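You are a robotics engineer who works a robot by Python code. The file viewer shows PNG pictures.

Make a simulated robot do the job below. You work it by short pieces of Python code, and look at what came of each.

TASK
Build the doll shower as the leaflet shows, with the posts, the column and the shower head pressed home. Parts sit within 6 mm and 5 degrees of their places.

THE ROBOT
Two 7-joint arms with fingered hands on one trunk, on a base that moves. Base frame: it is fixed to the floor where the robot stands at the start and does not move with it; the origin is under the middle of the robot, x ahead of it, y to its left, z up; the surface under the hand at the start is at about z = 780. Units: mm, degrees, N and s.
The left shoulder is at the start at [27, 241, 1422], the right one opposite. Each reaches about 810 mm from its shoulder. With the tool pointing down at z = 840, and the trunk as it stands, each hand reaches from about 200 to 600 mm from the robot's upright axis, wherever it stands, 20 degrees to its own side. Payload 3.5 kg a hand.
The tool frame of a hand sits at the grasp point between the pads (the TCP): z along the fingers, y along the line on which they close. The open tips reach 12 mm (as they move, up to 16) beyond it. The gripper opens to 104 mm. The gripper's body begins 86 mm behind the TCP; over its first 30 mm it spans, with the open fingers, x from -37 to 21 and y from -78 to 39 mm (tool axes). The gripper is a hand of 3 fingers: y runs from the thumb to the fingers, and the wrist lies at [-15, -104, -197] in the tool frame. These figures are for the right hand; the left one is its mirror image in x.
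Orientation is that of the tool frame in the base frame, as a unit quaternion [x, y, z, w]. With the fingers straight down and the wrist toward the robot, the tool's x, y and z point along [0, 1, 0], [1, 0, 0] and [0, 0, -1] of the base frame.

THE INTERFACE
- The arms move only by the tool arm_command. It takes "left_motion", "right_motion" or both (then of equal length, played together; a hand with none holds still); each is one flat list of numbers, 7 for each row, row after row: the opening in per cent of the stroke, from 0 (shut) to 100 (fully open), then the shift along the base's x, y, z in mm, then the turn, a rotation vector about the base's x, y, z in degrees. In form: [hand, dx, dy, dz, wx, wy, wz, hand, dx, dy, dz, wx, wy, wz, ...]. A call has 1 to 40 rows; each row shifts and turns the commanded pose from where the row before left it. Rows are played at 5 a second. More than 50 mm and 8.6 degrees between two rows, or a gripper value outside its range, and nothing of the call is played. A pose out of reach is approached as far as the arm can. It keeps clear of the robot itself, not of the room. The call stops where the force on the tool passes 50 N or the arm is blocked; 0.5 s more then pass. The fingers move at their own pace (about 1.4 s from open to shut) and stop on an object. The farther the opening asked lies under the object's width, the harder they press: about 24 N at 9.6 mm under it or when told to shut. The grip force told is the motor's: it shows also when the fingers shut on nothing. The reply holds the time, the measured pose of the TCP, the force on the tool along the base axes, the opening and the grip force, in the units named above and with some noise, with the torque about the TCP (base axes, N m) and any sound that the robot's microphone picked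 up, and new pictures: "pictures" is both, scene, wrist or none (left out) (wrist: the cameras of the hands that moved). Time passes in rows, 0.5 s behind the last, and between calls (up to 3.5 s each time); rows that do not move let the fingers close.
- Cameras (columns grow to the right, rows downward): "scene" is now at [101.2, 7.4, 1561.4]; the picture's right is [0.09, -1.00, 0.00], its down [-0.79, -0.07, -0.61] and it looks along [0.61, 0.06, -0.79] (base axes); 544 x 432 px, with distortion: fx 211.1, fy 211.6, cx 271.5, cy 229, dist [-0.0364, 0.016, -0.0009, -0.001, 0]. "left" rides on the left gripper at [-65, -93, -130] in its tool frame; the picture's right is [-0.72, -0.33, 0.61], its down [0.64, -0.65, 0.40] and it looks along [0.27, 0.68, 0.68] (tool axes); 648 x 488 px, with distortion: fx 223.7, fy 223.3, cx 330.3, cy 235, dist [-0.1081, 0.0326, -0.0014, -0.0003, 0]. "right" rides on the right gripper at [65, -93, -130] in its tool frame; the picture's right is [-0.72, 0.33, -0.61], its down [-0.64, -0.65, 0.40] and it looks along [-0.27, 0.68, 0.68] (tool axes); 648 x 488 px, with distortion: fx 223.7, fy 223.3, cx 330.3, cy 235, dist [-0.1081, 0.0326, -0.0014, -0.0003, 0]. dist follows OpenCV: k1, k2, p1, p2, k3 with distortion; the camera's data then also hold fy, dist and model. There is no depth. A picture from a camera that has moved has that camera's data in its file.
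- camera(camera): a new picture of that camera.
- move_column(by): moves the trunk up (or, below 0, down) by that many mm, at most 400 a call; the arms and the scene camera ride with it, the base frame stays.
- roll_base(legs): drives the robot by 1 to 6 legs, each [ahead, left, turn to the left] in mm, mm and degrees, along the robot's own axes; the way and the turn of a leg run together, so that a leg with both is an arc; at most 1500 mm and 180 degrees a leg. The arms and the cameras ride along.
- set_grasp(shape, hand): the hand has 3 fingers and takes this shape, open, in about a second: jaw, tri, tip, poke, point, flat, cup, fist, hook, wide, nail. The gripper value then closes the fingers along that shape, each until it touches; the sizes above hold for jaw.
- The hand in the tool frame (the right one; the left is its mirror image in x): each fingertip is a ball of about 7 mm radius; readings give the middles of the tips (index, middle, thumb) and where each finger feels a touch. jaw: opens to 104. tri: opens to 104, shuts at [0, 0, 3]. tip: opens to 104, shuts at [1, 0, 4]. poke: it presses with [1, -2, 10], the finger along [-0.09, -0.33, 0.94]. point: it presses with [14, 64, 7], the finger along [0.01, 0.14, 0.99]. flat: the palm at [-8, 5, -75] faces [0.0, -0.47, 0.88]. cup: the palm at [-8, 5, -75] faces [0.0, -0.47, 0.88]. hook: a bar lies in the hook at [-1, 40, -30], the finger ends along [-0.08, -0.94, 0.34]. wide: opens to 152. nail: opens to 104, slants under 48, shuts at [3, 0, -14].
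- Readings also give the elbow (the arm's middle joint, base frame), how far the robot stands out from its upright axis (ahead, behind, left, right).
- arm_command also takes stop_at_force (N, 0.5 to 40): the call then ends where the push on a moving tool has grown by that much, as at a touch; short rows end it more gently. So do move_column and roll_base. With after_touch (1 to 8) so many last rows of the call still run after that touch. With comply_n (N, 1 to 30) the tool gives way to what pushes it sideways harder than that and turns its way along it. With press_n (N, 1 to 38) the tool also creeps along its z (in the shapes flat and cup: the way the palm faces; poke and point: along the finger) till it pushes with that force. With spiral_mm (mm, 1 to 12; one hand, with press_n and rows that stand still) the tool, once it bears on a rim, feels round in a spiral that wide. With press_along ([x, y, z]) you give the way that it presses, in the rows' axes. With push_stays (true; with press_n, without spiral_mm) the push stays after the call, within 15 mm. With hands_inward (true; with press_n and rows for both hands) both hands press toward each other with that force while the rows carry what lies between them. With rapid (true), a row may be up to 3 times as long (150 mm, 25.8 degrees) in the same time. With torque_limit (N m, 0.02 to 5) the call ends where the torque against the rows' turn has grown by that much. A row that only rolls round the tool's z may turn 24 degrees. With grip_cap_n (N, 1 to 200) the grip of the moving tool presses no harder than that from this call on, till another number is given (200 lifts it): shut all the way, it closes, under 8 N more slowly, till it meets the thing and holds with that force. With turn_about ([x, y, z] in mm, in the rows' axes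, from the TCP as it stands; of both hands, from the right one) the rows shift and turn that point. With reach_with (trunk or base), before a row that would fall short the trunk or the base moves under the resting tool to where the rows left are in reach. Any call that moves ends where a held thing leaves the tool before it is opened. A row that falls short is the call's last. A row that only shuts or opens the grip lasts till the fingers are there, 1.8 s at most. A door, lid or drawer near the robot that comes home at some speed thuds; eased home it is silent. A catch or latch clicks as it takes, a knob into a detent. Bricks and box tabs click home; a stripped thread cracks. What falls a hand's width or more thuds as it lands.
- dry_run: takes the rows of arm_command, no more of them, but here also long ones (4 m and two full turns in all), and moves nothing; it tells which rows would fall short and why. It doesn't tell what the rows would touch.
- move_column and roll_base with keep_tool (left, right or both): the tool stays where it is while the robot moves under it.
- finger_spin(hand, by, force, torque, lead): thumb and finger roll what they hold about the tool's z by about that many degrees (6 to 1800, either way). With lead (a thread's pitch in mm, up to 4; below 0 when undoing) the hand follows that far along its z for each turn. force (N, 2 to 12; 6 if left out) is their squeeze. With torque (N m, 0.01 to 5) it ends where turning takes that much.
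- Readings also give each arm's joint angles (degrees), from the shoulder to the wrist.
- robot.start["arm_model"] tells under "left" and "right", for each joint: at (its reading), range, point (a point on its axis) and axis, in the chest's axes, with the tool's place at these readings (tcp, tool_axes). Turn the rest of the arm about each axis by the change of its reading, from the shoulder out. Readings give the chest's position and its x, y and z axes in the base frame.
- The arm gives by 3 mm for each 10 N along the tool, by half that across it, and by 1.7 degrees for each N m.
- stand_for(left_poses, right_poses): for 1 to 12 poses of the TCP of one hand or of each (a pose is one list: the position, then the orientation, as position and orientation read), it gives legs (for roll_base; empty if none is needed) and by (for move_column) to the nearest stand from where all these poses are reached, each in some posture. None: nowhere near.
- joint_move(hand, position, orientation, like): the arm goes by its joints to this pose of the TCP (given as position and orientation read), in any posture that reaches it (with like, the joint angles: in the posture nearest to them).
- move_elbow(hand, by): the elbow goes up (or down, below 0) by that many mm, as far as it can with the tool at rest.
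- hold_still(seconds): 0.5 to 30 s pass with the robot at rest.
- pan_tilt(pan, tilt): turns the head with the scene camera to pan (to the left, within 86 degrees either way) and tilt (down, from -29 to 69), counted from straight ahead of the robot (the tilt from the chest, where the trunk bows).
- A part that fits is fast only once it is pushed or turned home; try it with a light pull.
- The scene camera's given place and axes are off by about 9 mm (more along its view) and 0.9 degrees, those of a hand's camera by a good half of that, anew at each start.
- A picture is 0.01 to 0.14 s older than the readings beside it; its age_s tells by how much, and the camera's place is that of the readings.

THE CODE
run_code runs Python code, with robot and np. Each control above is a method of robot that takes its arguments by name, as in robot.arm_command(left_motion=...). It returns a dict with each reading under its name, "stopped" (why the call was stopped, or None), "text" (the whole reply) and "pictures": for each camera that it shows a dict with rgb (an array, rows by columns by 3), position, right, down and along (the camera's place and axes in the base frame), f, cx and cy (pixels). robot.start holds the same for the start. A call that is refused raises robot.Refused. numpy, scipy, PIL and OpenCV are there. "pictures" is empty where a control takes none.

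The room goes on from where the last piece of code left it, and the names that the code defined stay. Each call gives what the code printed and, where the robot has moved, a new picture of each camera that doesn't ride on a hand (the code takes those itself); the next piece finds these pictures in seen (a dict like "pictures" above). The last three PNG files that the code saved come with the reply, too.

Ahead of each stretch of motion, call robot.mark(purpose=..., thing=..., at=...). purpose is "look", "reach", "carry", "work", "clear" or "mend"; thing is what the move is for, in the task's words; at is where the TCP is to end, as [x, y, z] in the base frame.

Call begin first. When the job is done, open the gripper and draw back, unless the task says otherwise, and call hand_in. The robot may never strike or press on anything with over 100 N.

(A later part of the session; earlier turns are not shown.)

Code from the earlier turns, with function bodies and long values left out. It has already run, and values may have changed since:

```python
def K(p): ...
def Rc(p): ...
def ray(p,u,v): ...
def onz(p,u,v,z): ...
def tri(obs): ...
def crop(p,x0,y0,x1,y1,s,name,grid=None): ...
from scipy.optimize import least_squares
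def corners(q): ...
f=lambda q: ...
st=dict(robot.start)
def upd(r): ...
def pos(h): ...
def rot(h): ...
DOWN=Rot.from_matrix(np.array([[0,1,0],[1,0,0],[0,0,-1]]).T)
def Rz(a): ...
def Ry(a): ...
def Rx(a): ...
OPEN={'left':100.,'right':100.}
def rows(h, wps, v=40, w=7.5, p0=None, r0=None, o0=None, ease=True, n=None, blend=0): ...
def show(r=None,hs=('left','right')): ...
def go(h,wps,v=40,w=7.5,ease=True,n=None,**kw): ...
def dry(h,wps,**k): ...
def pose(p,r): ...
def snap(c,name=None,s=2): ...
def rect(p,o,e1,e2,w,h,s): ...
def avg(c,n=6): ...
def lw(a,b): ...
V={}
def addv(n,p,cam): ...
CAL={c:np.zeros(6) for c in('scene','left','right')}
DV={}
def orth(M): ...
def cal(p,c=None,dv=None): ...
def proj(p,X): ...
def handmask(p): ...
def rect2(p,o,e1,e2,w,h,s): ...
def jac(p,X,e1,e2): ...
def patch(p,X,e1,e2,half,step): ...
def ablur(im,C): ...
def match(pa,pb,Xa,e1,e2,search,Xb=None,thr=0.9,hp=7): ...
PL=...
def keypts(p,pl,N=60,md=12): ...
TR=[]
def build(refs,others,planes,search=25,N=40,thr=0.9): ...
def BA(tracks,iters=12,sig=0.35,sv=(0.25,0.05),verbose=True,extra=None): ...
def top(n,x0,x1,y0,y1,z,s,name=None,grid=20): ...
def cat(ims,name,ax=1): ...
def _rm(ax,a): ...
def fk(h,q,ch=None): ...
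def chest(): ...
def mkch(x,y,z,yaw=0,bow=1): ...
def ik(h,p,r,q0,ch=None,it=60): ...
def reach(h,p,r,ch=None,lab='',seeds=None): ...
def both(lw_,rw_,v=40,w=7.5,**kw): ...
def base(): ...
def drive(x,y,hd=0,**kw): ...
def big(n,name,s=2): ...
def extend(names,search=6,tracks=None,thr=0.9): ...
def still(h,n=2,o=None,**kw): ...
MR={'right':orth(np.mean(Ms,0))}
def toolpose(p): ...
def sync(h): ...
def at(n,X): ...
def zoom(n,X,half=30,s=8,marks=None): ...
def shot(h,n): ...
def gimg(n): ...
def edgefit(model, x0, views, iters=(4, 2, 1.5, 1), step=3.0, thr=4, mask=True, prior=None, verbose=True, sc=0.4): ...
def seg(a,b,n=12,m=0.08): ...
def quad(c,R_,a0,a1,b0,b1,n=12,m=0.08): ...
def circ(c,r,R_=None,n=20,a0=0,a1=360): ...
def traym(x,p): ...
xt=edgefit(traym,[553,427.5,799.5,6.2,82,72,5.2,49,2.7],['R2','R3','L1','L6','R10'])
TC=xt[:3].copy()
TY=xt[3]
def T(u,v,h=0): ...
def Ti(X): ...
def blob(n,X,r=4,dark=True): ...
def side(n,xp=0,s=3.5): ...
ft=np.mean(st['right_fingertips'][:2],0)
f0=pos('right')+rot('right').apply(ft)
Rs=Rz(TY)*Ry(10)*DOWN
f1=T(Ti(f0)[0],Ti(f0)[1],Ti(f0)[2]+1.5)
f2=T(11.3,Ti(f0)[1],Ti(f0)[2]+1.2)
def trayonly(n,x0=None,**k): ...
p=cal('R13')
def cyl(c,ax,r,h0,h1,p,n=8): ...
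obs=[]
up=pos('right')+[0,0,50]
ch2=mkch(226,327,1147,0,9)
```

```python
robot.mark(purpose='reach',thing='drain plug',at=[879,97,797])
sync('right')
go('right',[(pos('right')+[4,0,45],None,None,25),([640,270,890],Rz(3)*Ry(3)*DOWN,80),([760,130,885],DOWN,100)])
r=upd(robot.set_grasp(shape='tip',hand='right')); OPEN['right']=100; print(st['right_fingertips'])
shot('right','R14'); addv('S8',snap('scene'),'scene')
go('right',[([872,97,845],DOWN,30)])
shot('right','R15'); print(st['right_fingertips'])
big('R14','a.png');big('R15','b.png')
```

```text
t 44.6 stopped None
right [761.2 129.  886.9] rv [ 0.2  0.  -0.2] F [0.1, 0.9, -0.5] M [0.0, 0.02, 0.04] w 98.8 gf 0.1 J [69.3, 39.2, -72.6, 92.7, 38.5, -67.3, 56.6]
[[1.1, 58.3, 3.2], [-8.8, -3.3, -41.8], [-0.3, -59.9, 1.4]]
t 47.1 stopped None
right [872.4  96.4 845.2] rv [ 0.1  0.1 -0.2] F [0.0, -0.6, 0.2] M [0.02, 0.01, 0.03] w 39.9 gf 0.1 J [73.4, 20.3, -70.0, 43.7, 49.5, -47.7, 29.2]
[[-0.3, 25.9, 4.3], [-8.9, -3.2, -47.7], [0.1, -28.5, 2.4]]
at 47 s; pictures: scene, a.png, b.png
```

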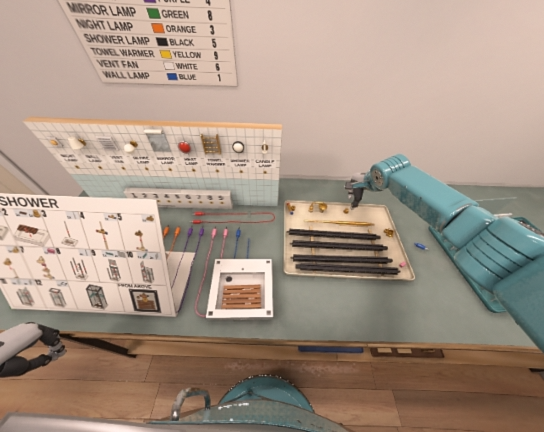

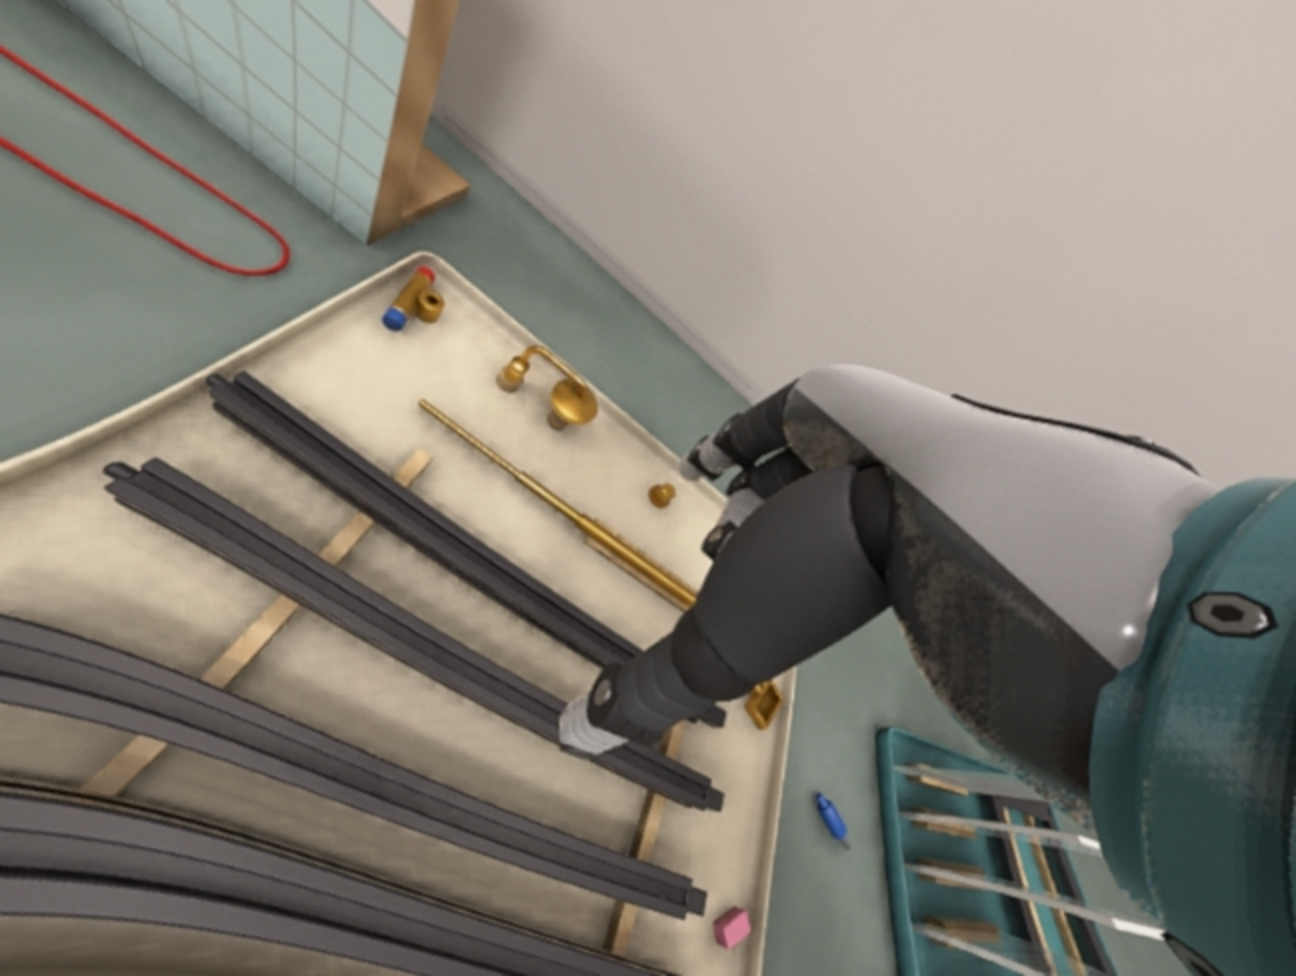

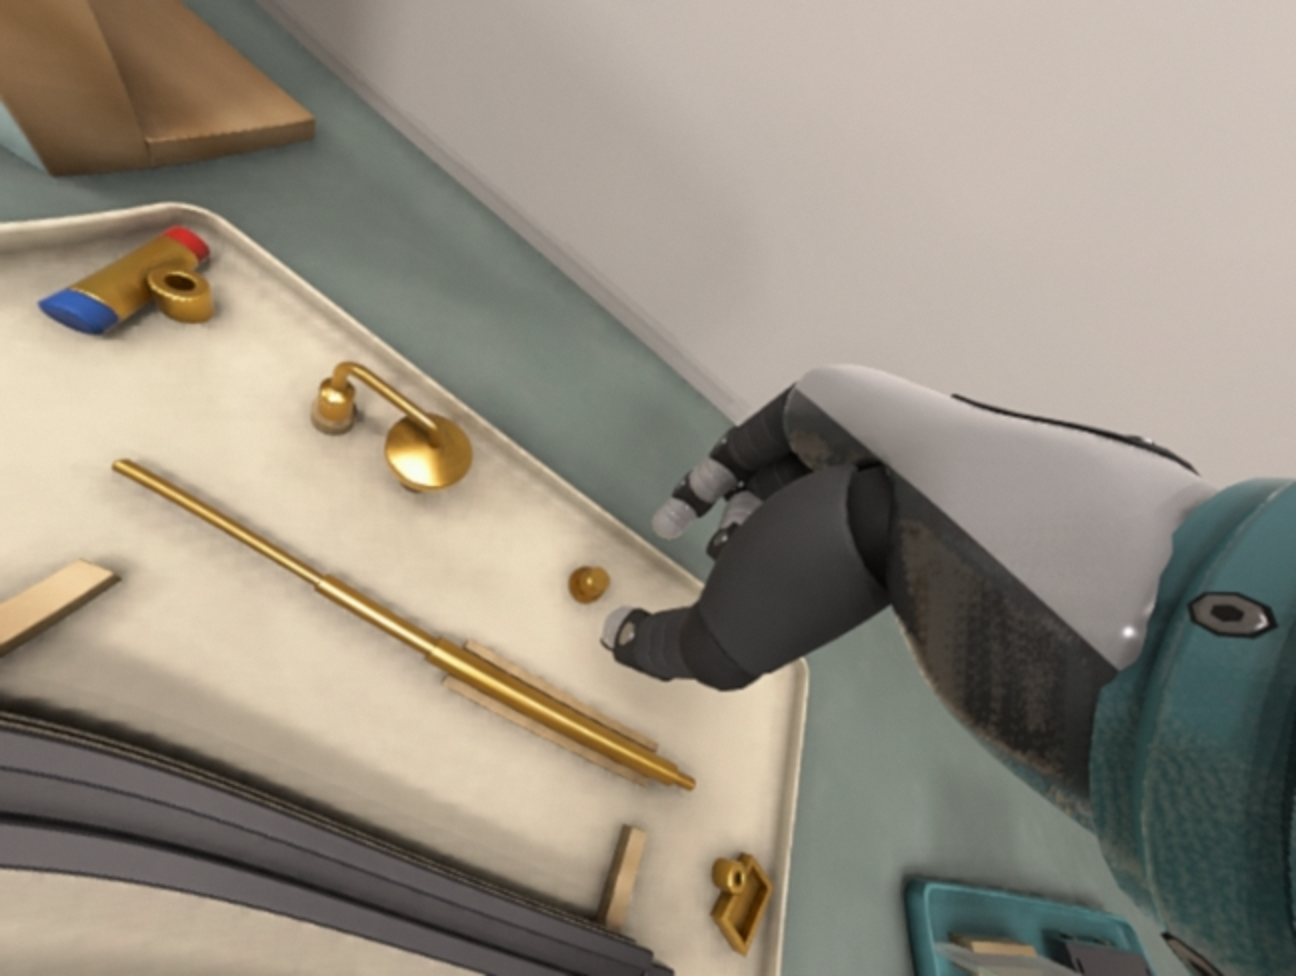

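```python
new=['R11','R12','R13','R14','R15','S8']
for n in new: V[n]['loose']=1
extend(new,search=6)
build(['R11','R13'],['R10','R11','R12','R13','R1','R2','R3','L1','L6','L9','S8','S3'],['board','leaf','table','tray'],N=25,search=5)
build(['R14','R15'],['R14','R15','R9','R','R3','R4','L1','S8','S5','R2'],['parts','table','board'],N=30,search=6,thr=0.92)
BA(TR,verbose=False,sv=(0.5,0.05))
for n in new: print(n,np.round(DV.get(n,0),2),sum(n in t['obs'] for t in TR))
for h in('right','left'): print(h,MR[h]@CAL[h][:3])
cat([zoom('R15',[879,97,789],20,14,[[879,97,789]]),zoom('R14',[879,97,789],20,14,[[879,97,789]])],'a.png')
cat([top('R15',790,900,-60,330,787,3.5),top('R14',790,900,-60,330,787,3.5)],'b.png',0)
```

```text
added 517
718
773
scene [-0.11 -2.11  9.84  0.79  1.1  -0.55] sd [1.36 0.76 0.64 0.05 0.03 0.03]
left [-2.9  -1.06 -4.83 -0.14  0.12  0.21] sd [0.64 1.29 0.74 0.04 0.04 0.03]
right [-1.87 -3.57  4.26 -0.15 -0.22  0.42] sd [1.38 0.72 0.51 0.04 0.04 0.03]
R11 [-0.2  0.5 -0.  -0.1 -0.1  0. ] 165
R12 [-0.6 -0.3 -0.1 -0.  -0.   0.1] 153
R13 [ 1.  -0.6  0.1  0.   0.  -0. ] 143
R14 [-0.6 -0.2  0.2  0.  -0.  -0.1] 64
R15 [ 0.3  0.9  0.3 -0.   0.  -0. ] 14
S8 [-0.1 -0.3 -0.  -0.  -0.  -0. ] 387
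right [2.5 4.6 2.6]
left [ 0.1 -1.7 -5.5]
at 47 s; pictures: a.png, b.png
```

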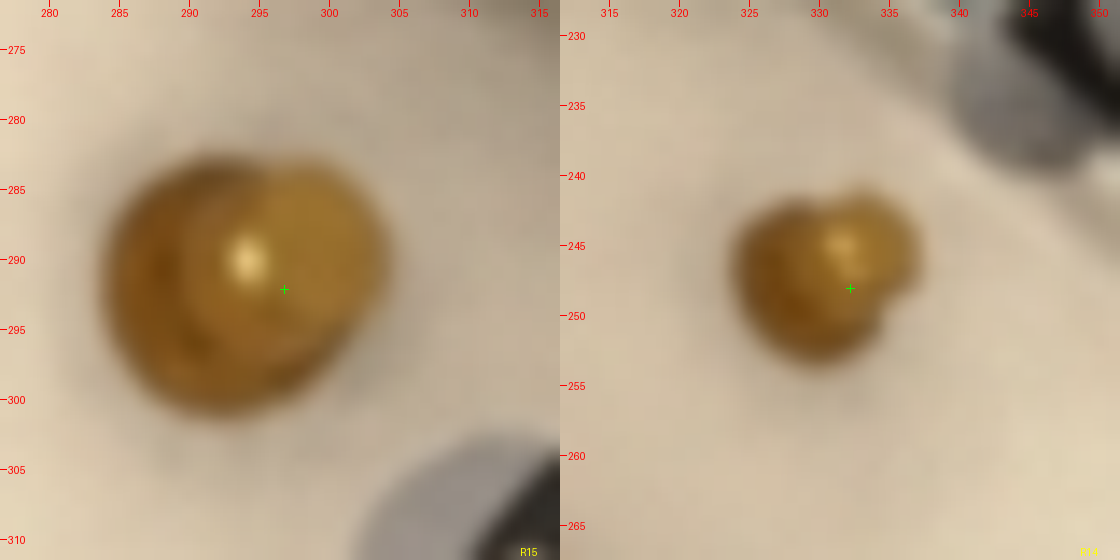

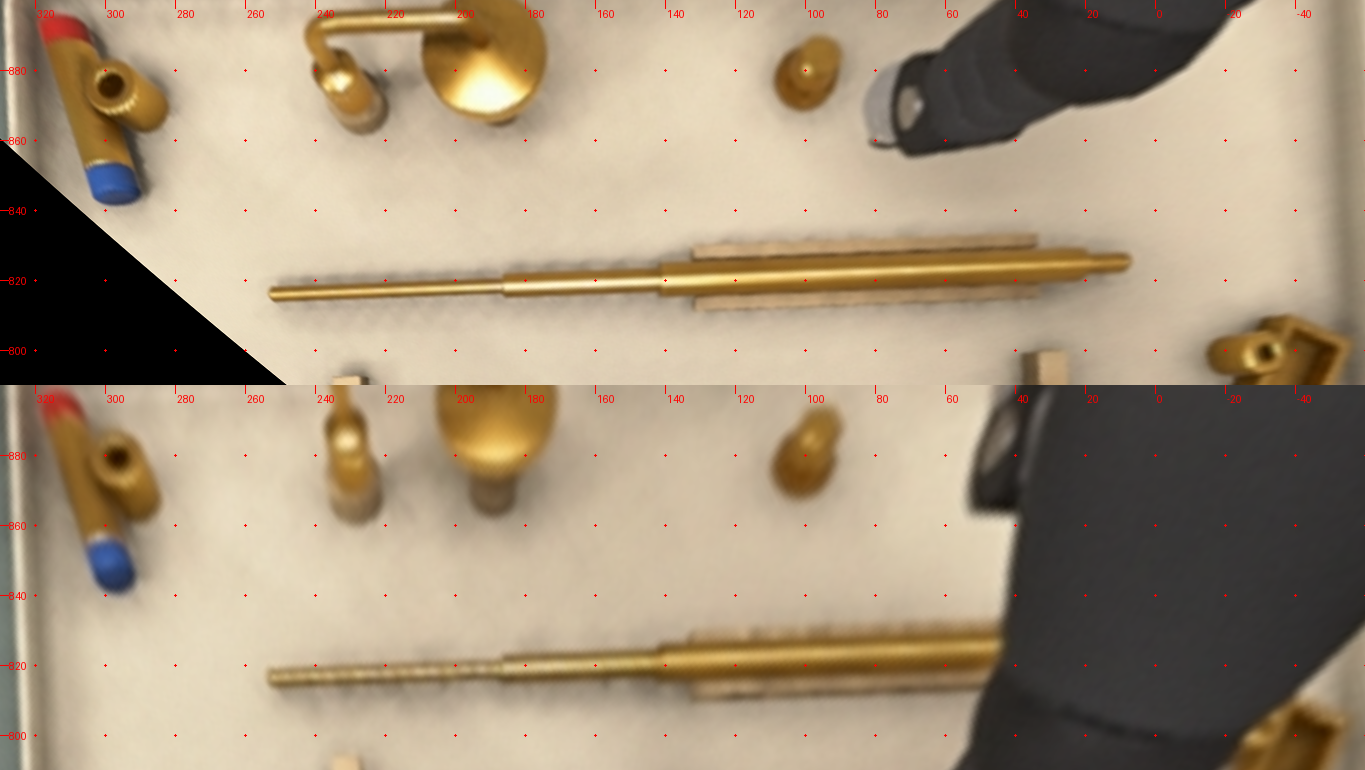

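```python
def azim(c,p): d=p['position']-np.array(c); return np.degrees(np.arctan2(d[1],d[0]))
def plugm(x,p):
    c=np.array(x[:3]); rf,rk,H=x[3:6]; a=azim(c,p)
    return [circ(c,rf,None,16,a-80,a+80),circ(c+[0,0,2.5],rf,None,6,a+95,a+125),circ(c+[0,0,2.5],rf,None,6,a-125,a-95),circ(c+[0,0,H],rk,None,14,a+100,a+260)]
xp=edgefit(plugm,[876,101,783,8,5.2,12],['R14','R15','R9'],iters=(2,1.5,1),prior=[5,5,5,1,1,2])
cat([zoom(n,xp[:3]+[0,0,5],20,12,plugm(xp,cal(n))) for n in('R15','R14','R9')],'a.png')
tp,tr=toolpose(V['R15']); 
cat([zoom('R15',tp,60,9,[tp+tr.apply(t) for t in st['right_fingertips']])],'b.png')
```

```text
fit [879.56  98.82 781.89   8.7    5.63  13.53] sd [0.21 0.16 0.31 0.12 0.31 0.49] n 69 med 0.11
at 47 s; pictures: a.png, b.png
```

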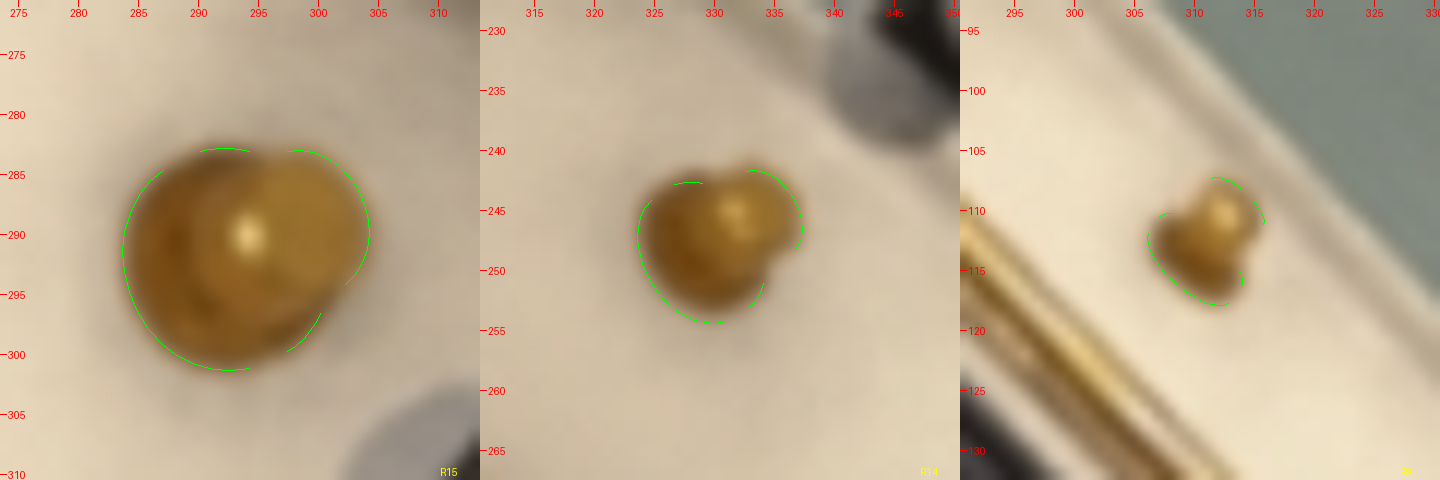

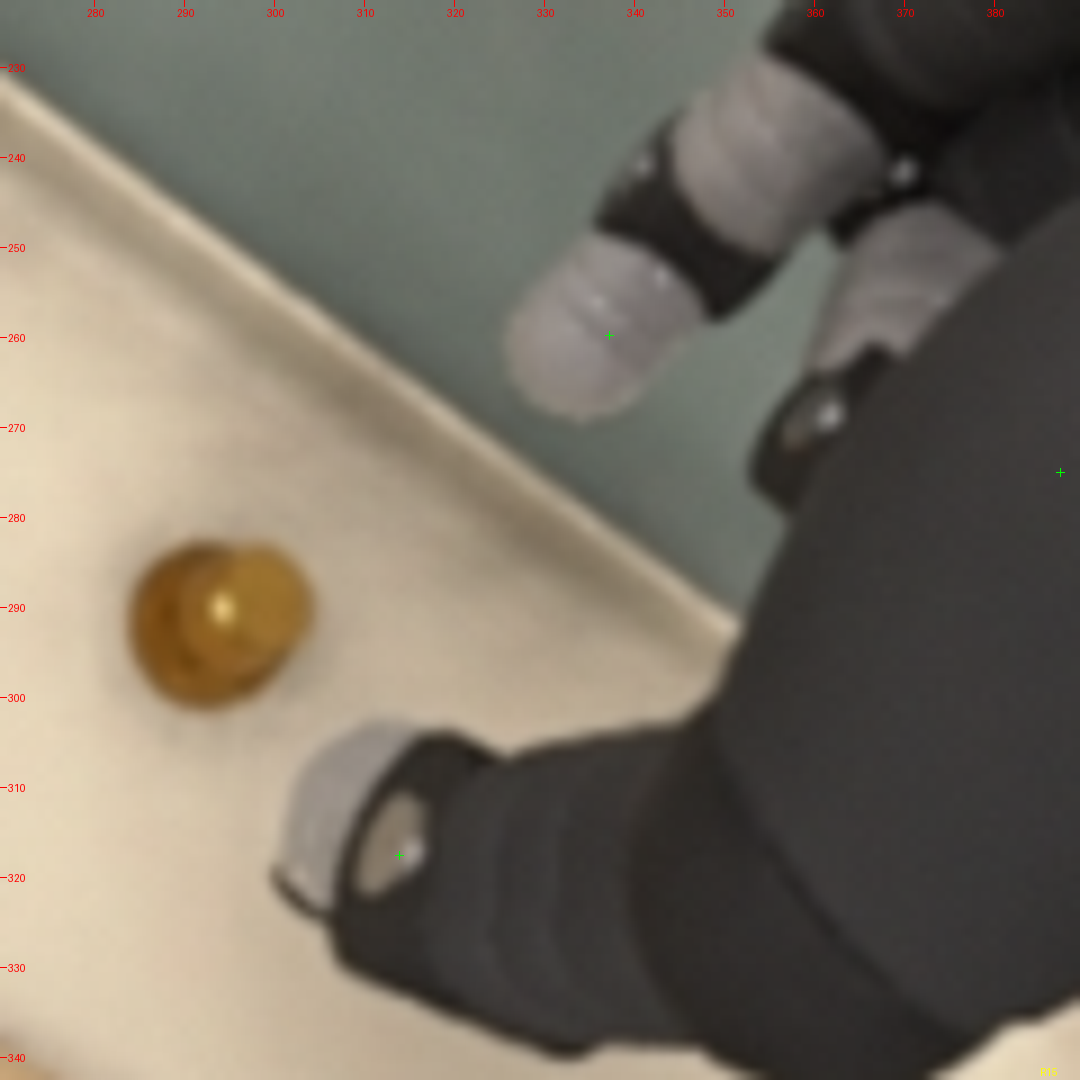

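```python
sync('right')
go('right',[([880.5,98.2,815],DOWN,22),([880.5,98.2,799],DOWN,22,10)])
shot('right','R16'); print(pos('right'),st['right_fingertips'])
x16=edgefit(lambda x,p:plugm(np.r_[x,xp[2:]],p)[:1],xp[:2],['R16'],iters=(3,1.5,1),mask=False)
tp,tr=toolpose(V['R16']); print(tr.inv().apply(np.r_[x16,xp[2]]-tp))
cat([zoom('R16',tp,45,12,[tp+tr.apply(t) for t in st['right_fingertips']]+plugm(np.r_[x16,xp[2:]],cal('R16')))],'b.png')
```

```text
t 48.5 stopped None
right [881.2  98.6 799.3] rv [-0.3 -0.2  0.4] F [0.5, 0.3, 0.9] M [-0.05, -0.04, 0.05] w 23.0 gf 0.1 J [73.8, 6.2, -65.7, 13.3, 57.2, -35.2, 10.0]
[880.   99.7 799.5] [[1.0, 17.5, 4.2], [-9.1, -2.9, -46.7], [0.1, -18.4, 3.4]]
fit [880.24 100.59] sd [0.47 0.34] n 8 med 0.41
[ 0.9  0.2 17.6]
at 49 s; pictures: scene, b.png
```

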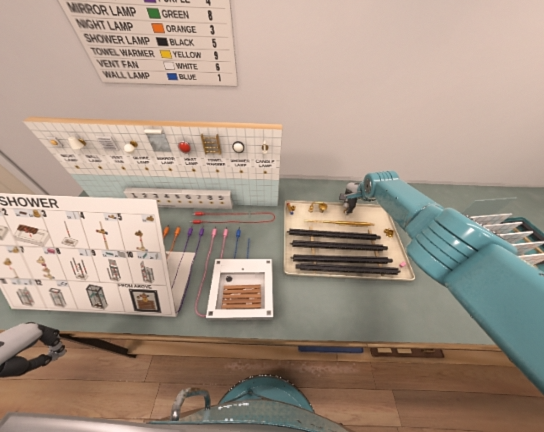

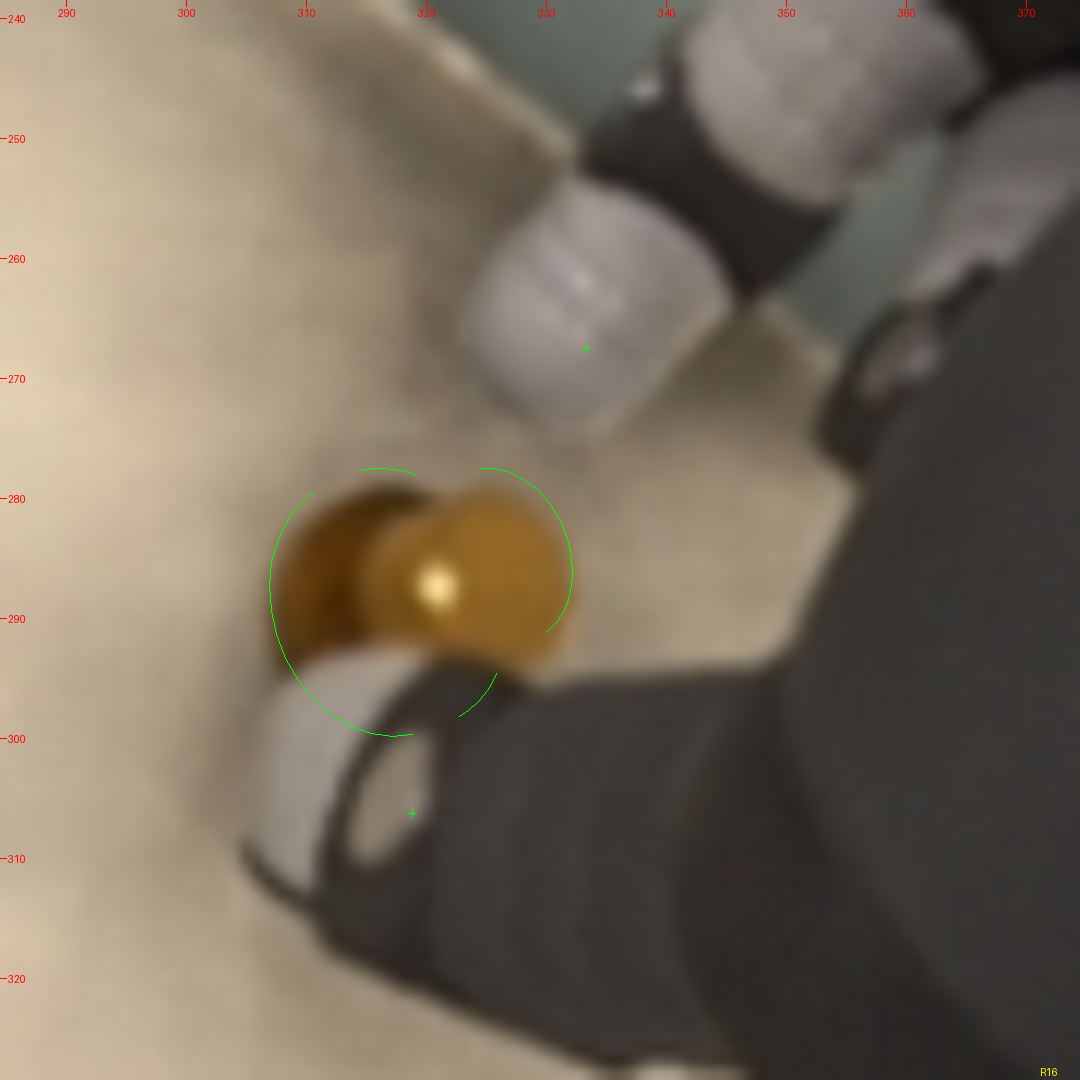

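```python
go('right',[(pos('right')+[-0.3,-0.3,-2],None,None)],n=1,stop_at_force=3)
r=still('right',3,o=0,grip_cap_n=6); print(st['right_fingertips'],st.get('right_touch'))
shot('right','R17')
robot.mark(purpose='carry',thing='drain plug',at=list(T(25.6,38.1,8)))
go('right',[(pos('right')+[-4,0,24],None,None)],v=12,ease=False)
shot('right','R18');tp,tr=toolpose(V['R18']); print(st['right_fingertips'],st.get('right_touch'))
cat([zoom(n,toolpose(V[n])[0],35,9) for n in('R17','R18')],'b.png')
```

```text
t 49.2 stopped None
right [880.2  98.2 798.1] rv [-0.3  0.   0.5] F [-0.3, 0.0, 0.1] M [0.03, -0.03, 0.02] w 23.7 gf 0.0 J [73.7, 5.8, -65.5, 12.6, 57.4, -35.0, 9.5]
t 51.2 stopped None
right [880.2  98.3 798.1] rv [-0.3  0.   0.5] F [-1.1, 0.7, -0.1] M [-0.02, -0.04, 0.01] w 8.7 gf 5.6 J [73.7, 5.8, -65.5, 12.6, 57.4, -35.0, 9.5]
[[1.0, 11.6, 3.4], [-8.3, -2.8, -54.8], [-0.1, -9.6, 2.6]] [[1.3, 7.1, 4.4], None, [0.3, -4.1, 2.9]]
t 52.3 stopped None
right [877.2  96.5 820.5] rv [-0.2 -0.1  0.4] F [0.7, 0.5, 1.0] M [0.02, 0.01, 0.01] w 8.7 gf 6.3 J [74.4, 16.1, -75.8, 33.8, 55.6, -41.3, 25.5]
[[1.0, 11.6, 3.4], [-8.4, -2.4, -58.3], [-0.1, -9.6, 2.6]] [[0.9, 6.9, 3.7], None, [-0.1, -3.9, 3.1]]
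at 52 s; pictures: scene, b.png
```

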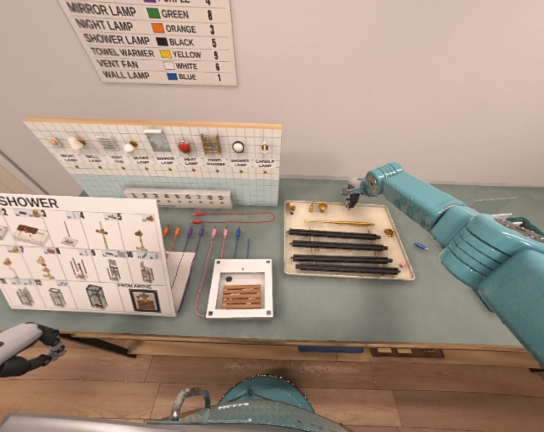

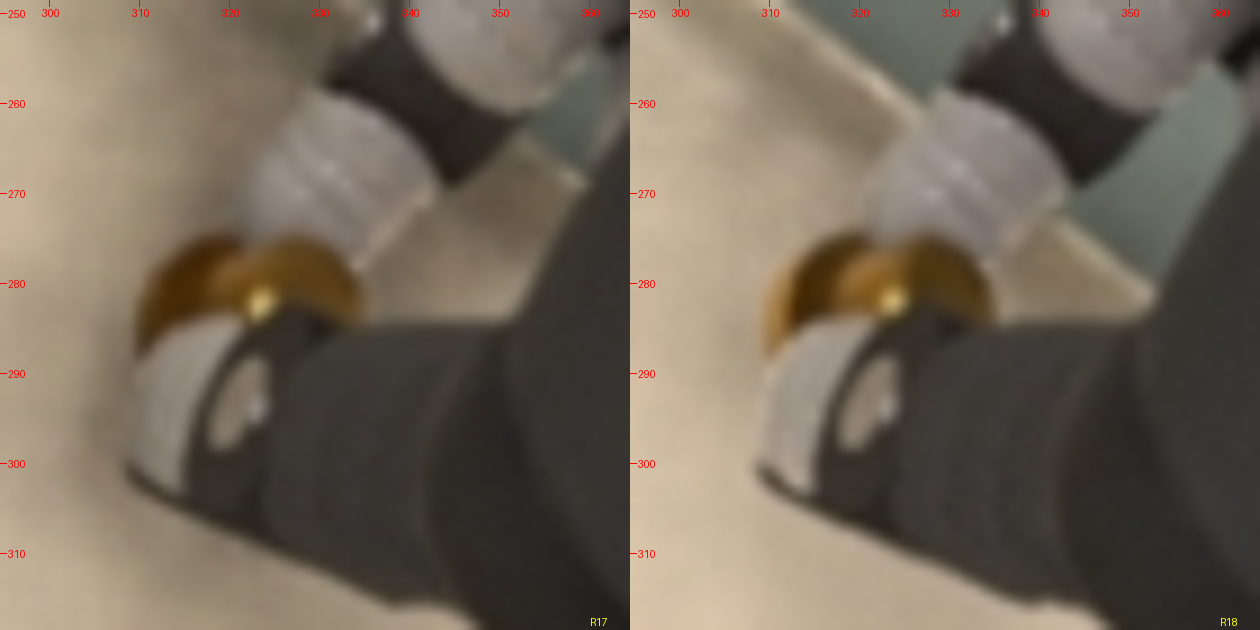

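```python
Rp=Rz(TY+90+22)*DOWN
kp=np.array([0.6,1.5,0])
pd_=T(25.6,38.1)-Rp.apply(kp); pd_[2]=0
wp=[([840,130,865],Rz(12)*DOWN,None),([700,320,880],Rz(65)*DOWN,None),(pd_+[0,0,850],Rp,None)]
dry('right',wp+[(pd_+[0,0,803],Rp)])
go('right',wp)
shot('right','R19'); addv('S9',snap('scene'),'scene')
big('R19','a.png')
```

```text
every row is in reach
right fingertips at the last pose, as now bent (base frame): [[570.0, 474.0, 801.0], [584.0, 466.0, 863.0], [581.0, 455.0, 802.0]]
t 56.3 stopped None
right [576.  464.1 850.7] rv [  0.4   0.  118. ] F [-0.5, -0.4, 0.0] M [-0.05, 0.0, 0.0] w 8.7 gf 6.7 J [73.2, -3.9, -84.7, 62.8, 97.6, -63.7, -60.3]
at 56 s; pictures: scene, a.png
```

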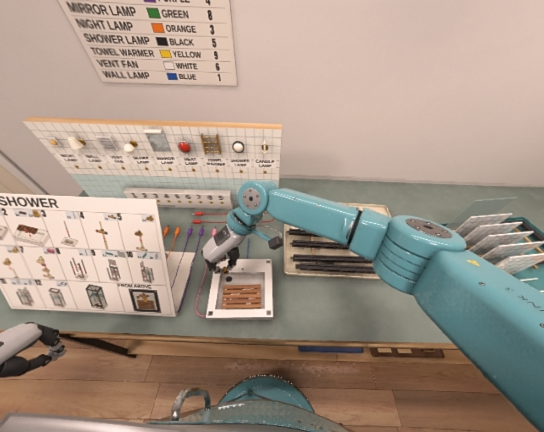

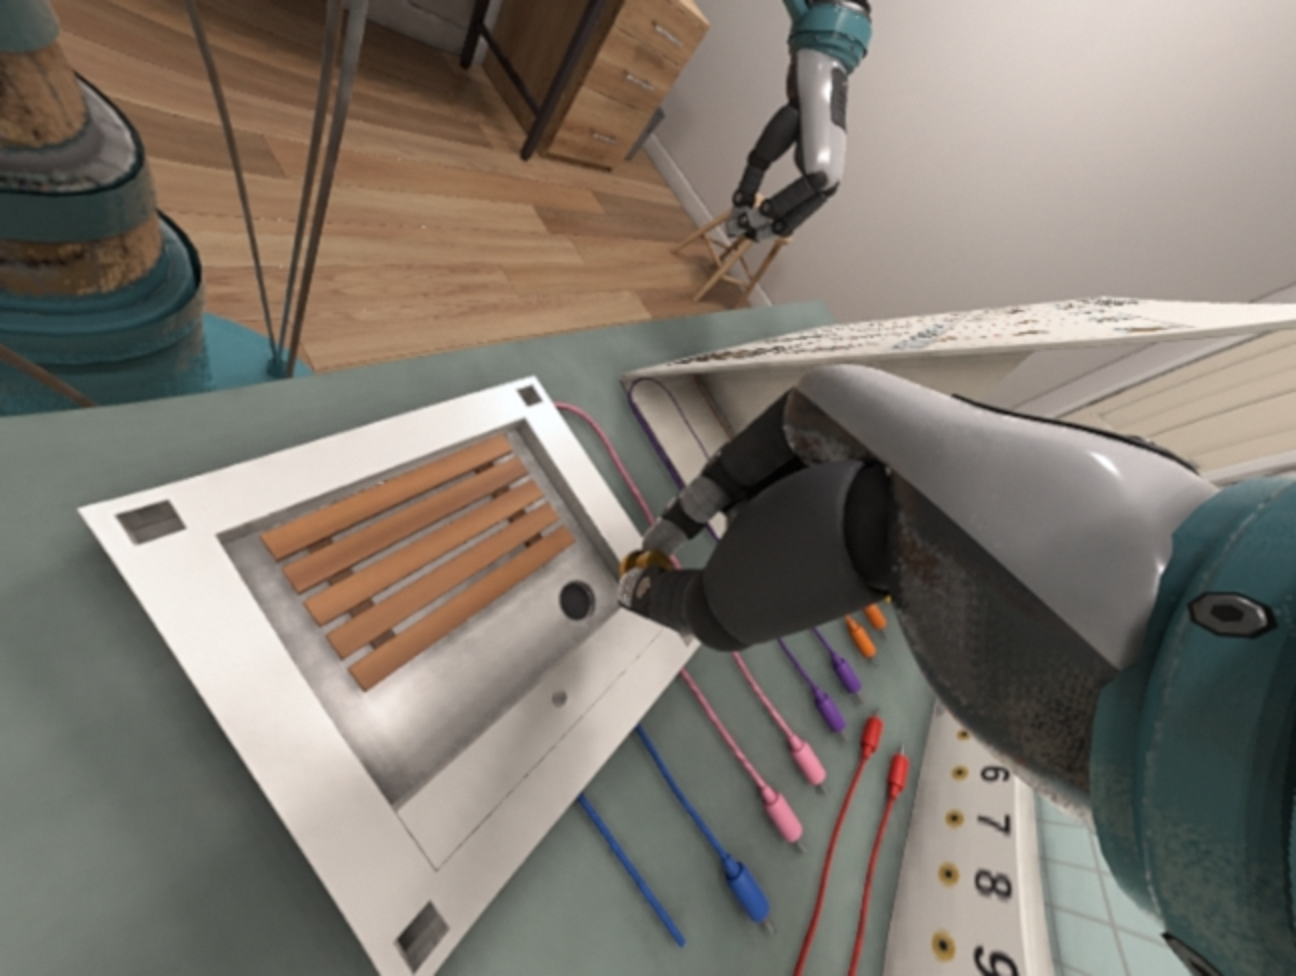

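```python
extend(['R19','S9','R16','R18'],search=8)
build(['R19'],['R19','R10','R11','R12','R13','R1','R2','R3','L1','L6','S8','S3'],['table','tray','board'],N=25,search=8)
BA(TR,verbose=False,sv=(0.5,0.05))
for n in ['R19']: print(n,np.round(DV.get(n,0),2),sum(n in t['obs'] for t in TR))
for h in('right','left'): print(h,MR[h]@CAL[h][:3])
xt=edgefit(lambda x,p:traym(np.r_[x,50,2.7],p)[:-1],xt[:7],['R2','R3','L1','L6','R10','R11','R19'],iters=(2,1.5,1)); TC=xt[:3].copy();TY=xt[3]
trayonly('R19');trayonly('R10');trayonly('R13')
print('hole',Ti(onz(cal('R19'),*blob('R19',T(50,0),6),TC[2])))
xd=edgefit(lambda x,p:[circ(x[:3],x[3],n=30)],np.r_[T(25.6,38.1,-12),9],['R19','R13','R2','R3'],iters=(2,1.2,0.8)); print('drain',Ti(xd[:3]))
cat([zoom('R19',T(25,20,-5),50,10,[circ(xd[:3],xd[3]),circ(T(50,0),2.7)])],'a.png')
```

```text
added 399
788
scene [ 1.48 -2.14  9.37  0.79  1.09 -0.53] sd [0.45 0.55 0.48 0.04 0.03 0.03]
left [-2.3  -2.27 -5.85 -0.15  0.12  0.22] sd [0.39 0.54 0.37 0.03 0.03 0.03]
right [-0.56 -2.15  4.24 -0.1  -0.28  0.48] sd [0.46 0.34 0.42 0.03 0.04 0.03]
R19 [ 0.4  0.2 -0.3 -0.  -0.1  0.1] 66
right [0.6 4.1 2.3]
left [-1.4 -1.8 -6.3]
fit [553.77 423.64 800.91   6.12  82.39  72.24   5.15] sd [0.04 0.03 0.06 0.02 0.03 0.04 0.03] n 777 med 0.12
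fit [553.86 423.55   6.05] sd [0.07 0.04 0.04] n 88 med 0.17
fit [553.51 423.7    6.14] sd [0.06 0.08 0.05] n 88 med 0.11
fit [553.53 423.76   6.12] sd [0.06 0.07 0.05] n 83 med 0.15
hole [50.1 -0.3  0. ]
fit [575.46 464.39 788.81   9.27] sd [0.13 0.12 0.21 0.08] n 103 med 0.2
drain [ 25.9  38.2 -12.1]
at 56 s; pictures: a.png
```

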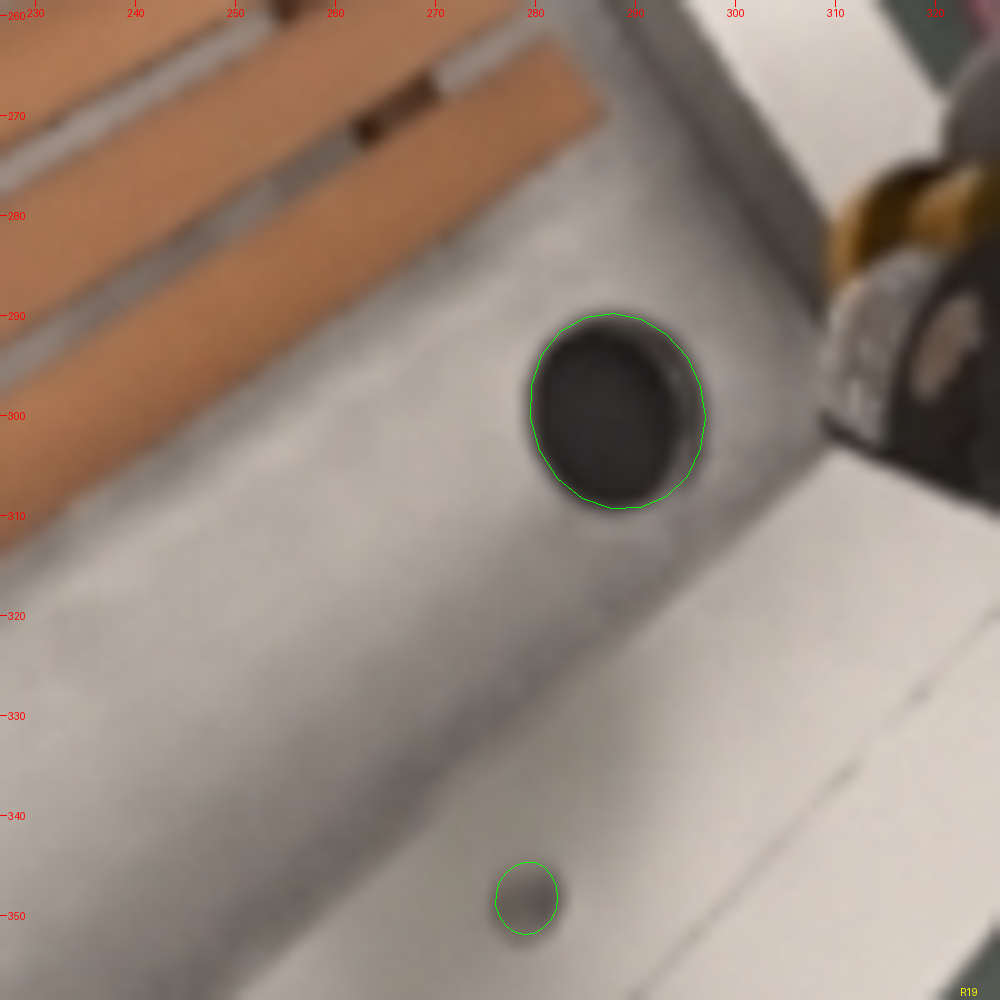

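```python
def truetool(n):
    q=cal(n,c=np.zeros(6)); return toolpose(q)
def localize(n,search=4,sp=0.8,sr=0.08,excl=(),verbose=True):
    DV.pop(n,None); pb=cal(n); X=[];U=[]
    for t in TR:
        if 'Xf' not in t or t.get('dead') or t['sd'].max()>2.5 or t['pl'] in excl: continue
        e1,e2=PL[t['pl']][1:3]; a=next(iter(t['obs'])); pa=cal(a); d=ray(pa,*t['obs'][a]); Xa=pa['position']+d*((t['Xf']-pa['position'])@d)
        m=match(pa,pb,Xa,e1,e2,search)
        if m is not None: X.append(t['Xf']);U.append(m)
    if len(X)<4: print('localize: few points',len(X)); return
    X=np.array(X);U=np.array(U)
    def res(d):
        r=(proj(cal(n,dv=d),X)-U)/0.3; e=np.linalg.norm(r,axis=1,keepdims=True)
        return np.r_[(r*np.sqrt(np.log1p(e*e/4)*4)/(e+1e-9)).ravel(),d[:3]/sp,d[3:]/sr]
    s=least_squares(res,np.zeros(6)); DV[n]=s.x
    e=np.linalg.norm(proj(cal(n),X)-U,axis=1)
    if verbose:
        with np.printoptions(precision=2): print('loc',n,len(X),'med',round(float(np.median(e)),2),s.x,'sd',np.sqrt(np.diag(np.linalg.inv(s.jac.T@s.jac)))[:3])
def setpose(h,n):
    t,r=truetool(n); st[h+'_position']=t; st[h+'_orientation']=r.as_quat(); return t,r
def look(h,n,**k):
    shot(h,n); localize(n,**k); return setpose(h,n)
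tp,tr=setpose('right','R19'); print(tp)
kb=np.array([0.6,1.5,15.0])
def inhand(fn,n):
    tp,tr=truetool(n); return [tp+tr.apply(l) for l in fn]
pm_=[circ([0.6,1.5,15],8.5),circ([0.6,1.5,12.3],8.5),circ([0.6,1.5,1.8],5.5)]
go('right',[(T(26,38.1,-12+12)-Rp.apply(kb),Rp,None),(T(26,38.1,-12+4)-Rp.apply(kb),Rp,None,5)],v=20)
tp,tr=look('right','R20'); print(Ti(tp+tr.apply(kb)))
cat([zoom('R20',T(26,38,-8),30,14,inhand(pm_,'R20')+[circ(xd[:3],xd[3])]),zoom('R20',T(26,38,-8),30,14)],'a.png')
```

```text
[576.  464.4 851.7]
t 57.6 stopped None
right [577.2 464.2 808.1] rv [ -0.1  -0.3 118.1] F [0.1, 0.2, -0.1] M [0.02, 0.0, 0.01] w 8.7 gf 6.0 J [68.7, -5.9, -85.3, 56.2, 96.0, -61.6, -66.3]
loc R20 49 med 0.25 [ 0.74  0.62 -0.   -0.2   0.06 -0.  ] sd [0.13 0.13 0.06]
[26.6 38.  -8.4]
at 58 s; pictures: scene, a.png
```

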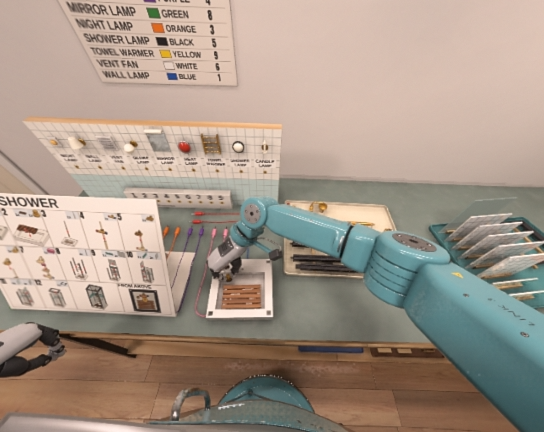

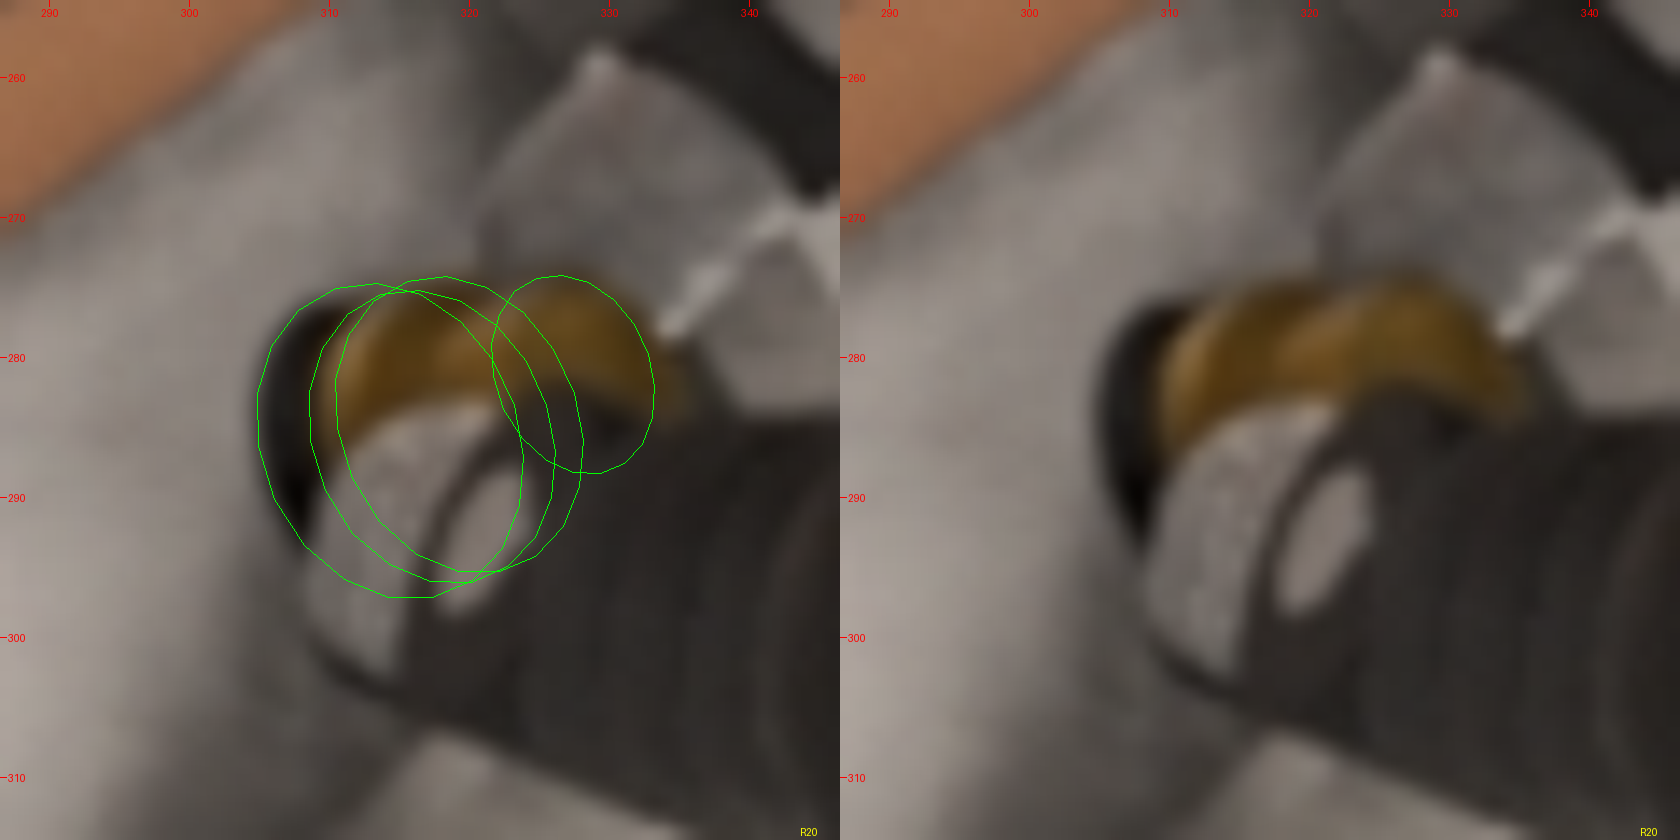

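```python
go('right',[(T(25.9,38.1,-12+2.5)-rot('right').apply(kb),None,None,1.5),(T(25.9,38.1,-12-7)-rot('right').apply(kb),None,None,1.5)],ease=False,stop_at_force=2)
tp,tr=look('right','R21'); print(Ti(tp+tr.apply(kb)),st['right_fingertips'],st.get('right_touch'))
cat([zoom('R21',T(26,38,-8),30,14,inhand(pm_,'R21')+[circ(xd[:3],xd[3])]),zoom('R21',T(26,38,-8),30,14)],'a.png')
```

```text
t 59.1 stopped stopped in row 5 (right hand): the force on the tool changed by as much as was asked; the commanded pose now lies on the row's line, as far along as the tool got
right [575.8 463.5 804.9] rv [ -0.1  -0.3 118.1] F [-0.3, -1.2, 1.3] M [-0.03, 0.0, 0.02] w 8.5 gf 5.8 J [68.3, -5.9, -85.3, 56.0, 95.8, -61.4, -66.6]
loc R21 46 med 0.22 [ 0.46  1.36 -2.07 -0.19 -0.1   0.04] sd [0.16 0.18 0.08]
[ 25.8  37.8 -11.5] [[1.0, 11.6, 3.4], [-8.4, -2.4, -58.3], [0.9, -10.1, 2.9]] [[1.6, 7.6, 3.9], None, [0.7, -4.9, 2.5]]
at 59 s; pictures: scene, a.png
```

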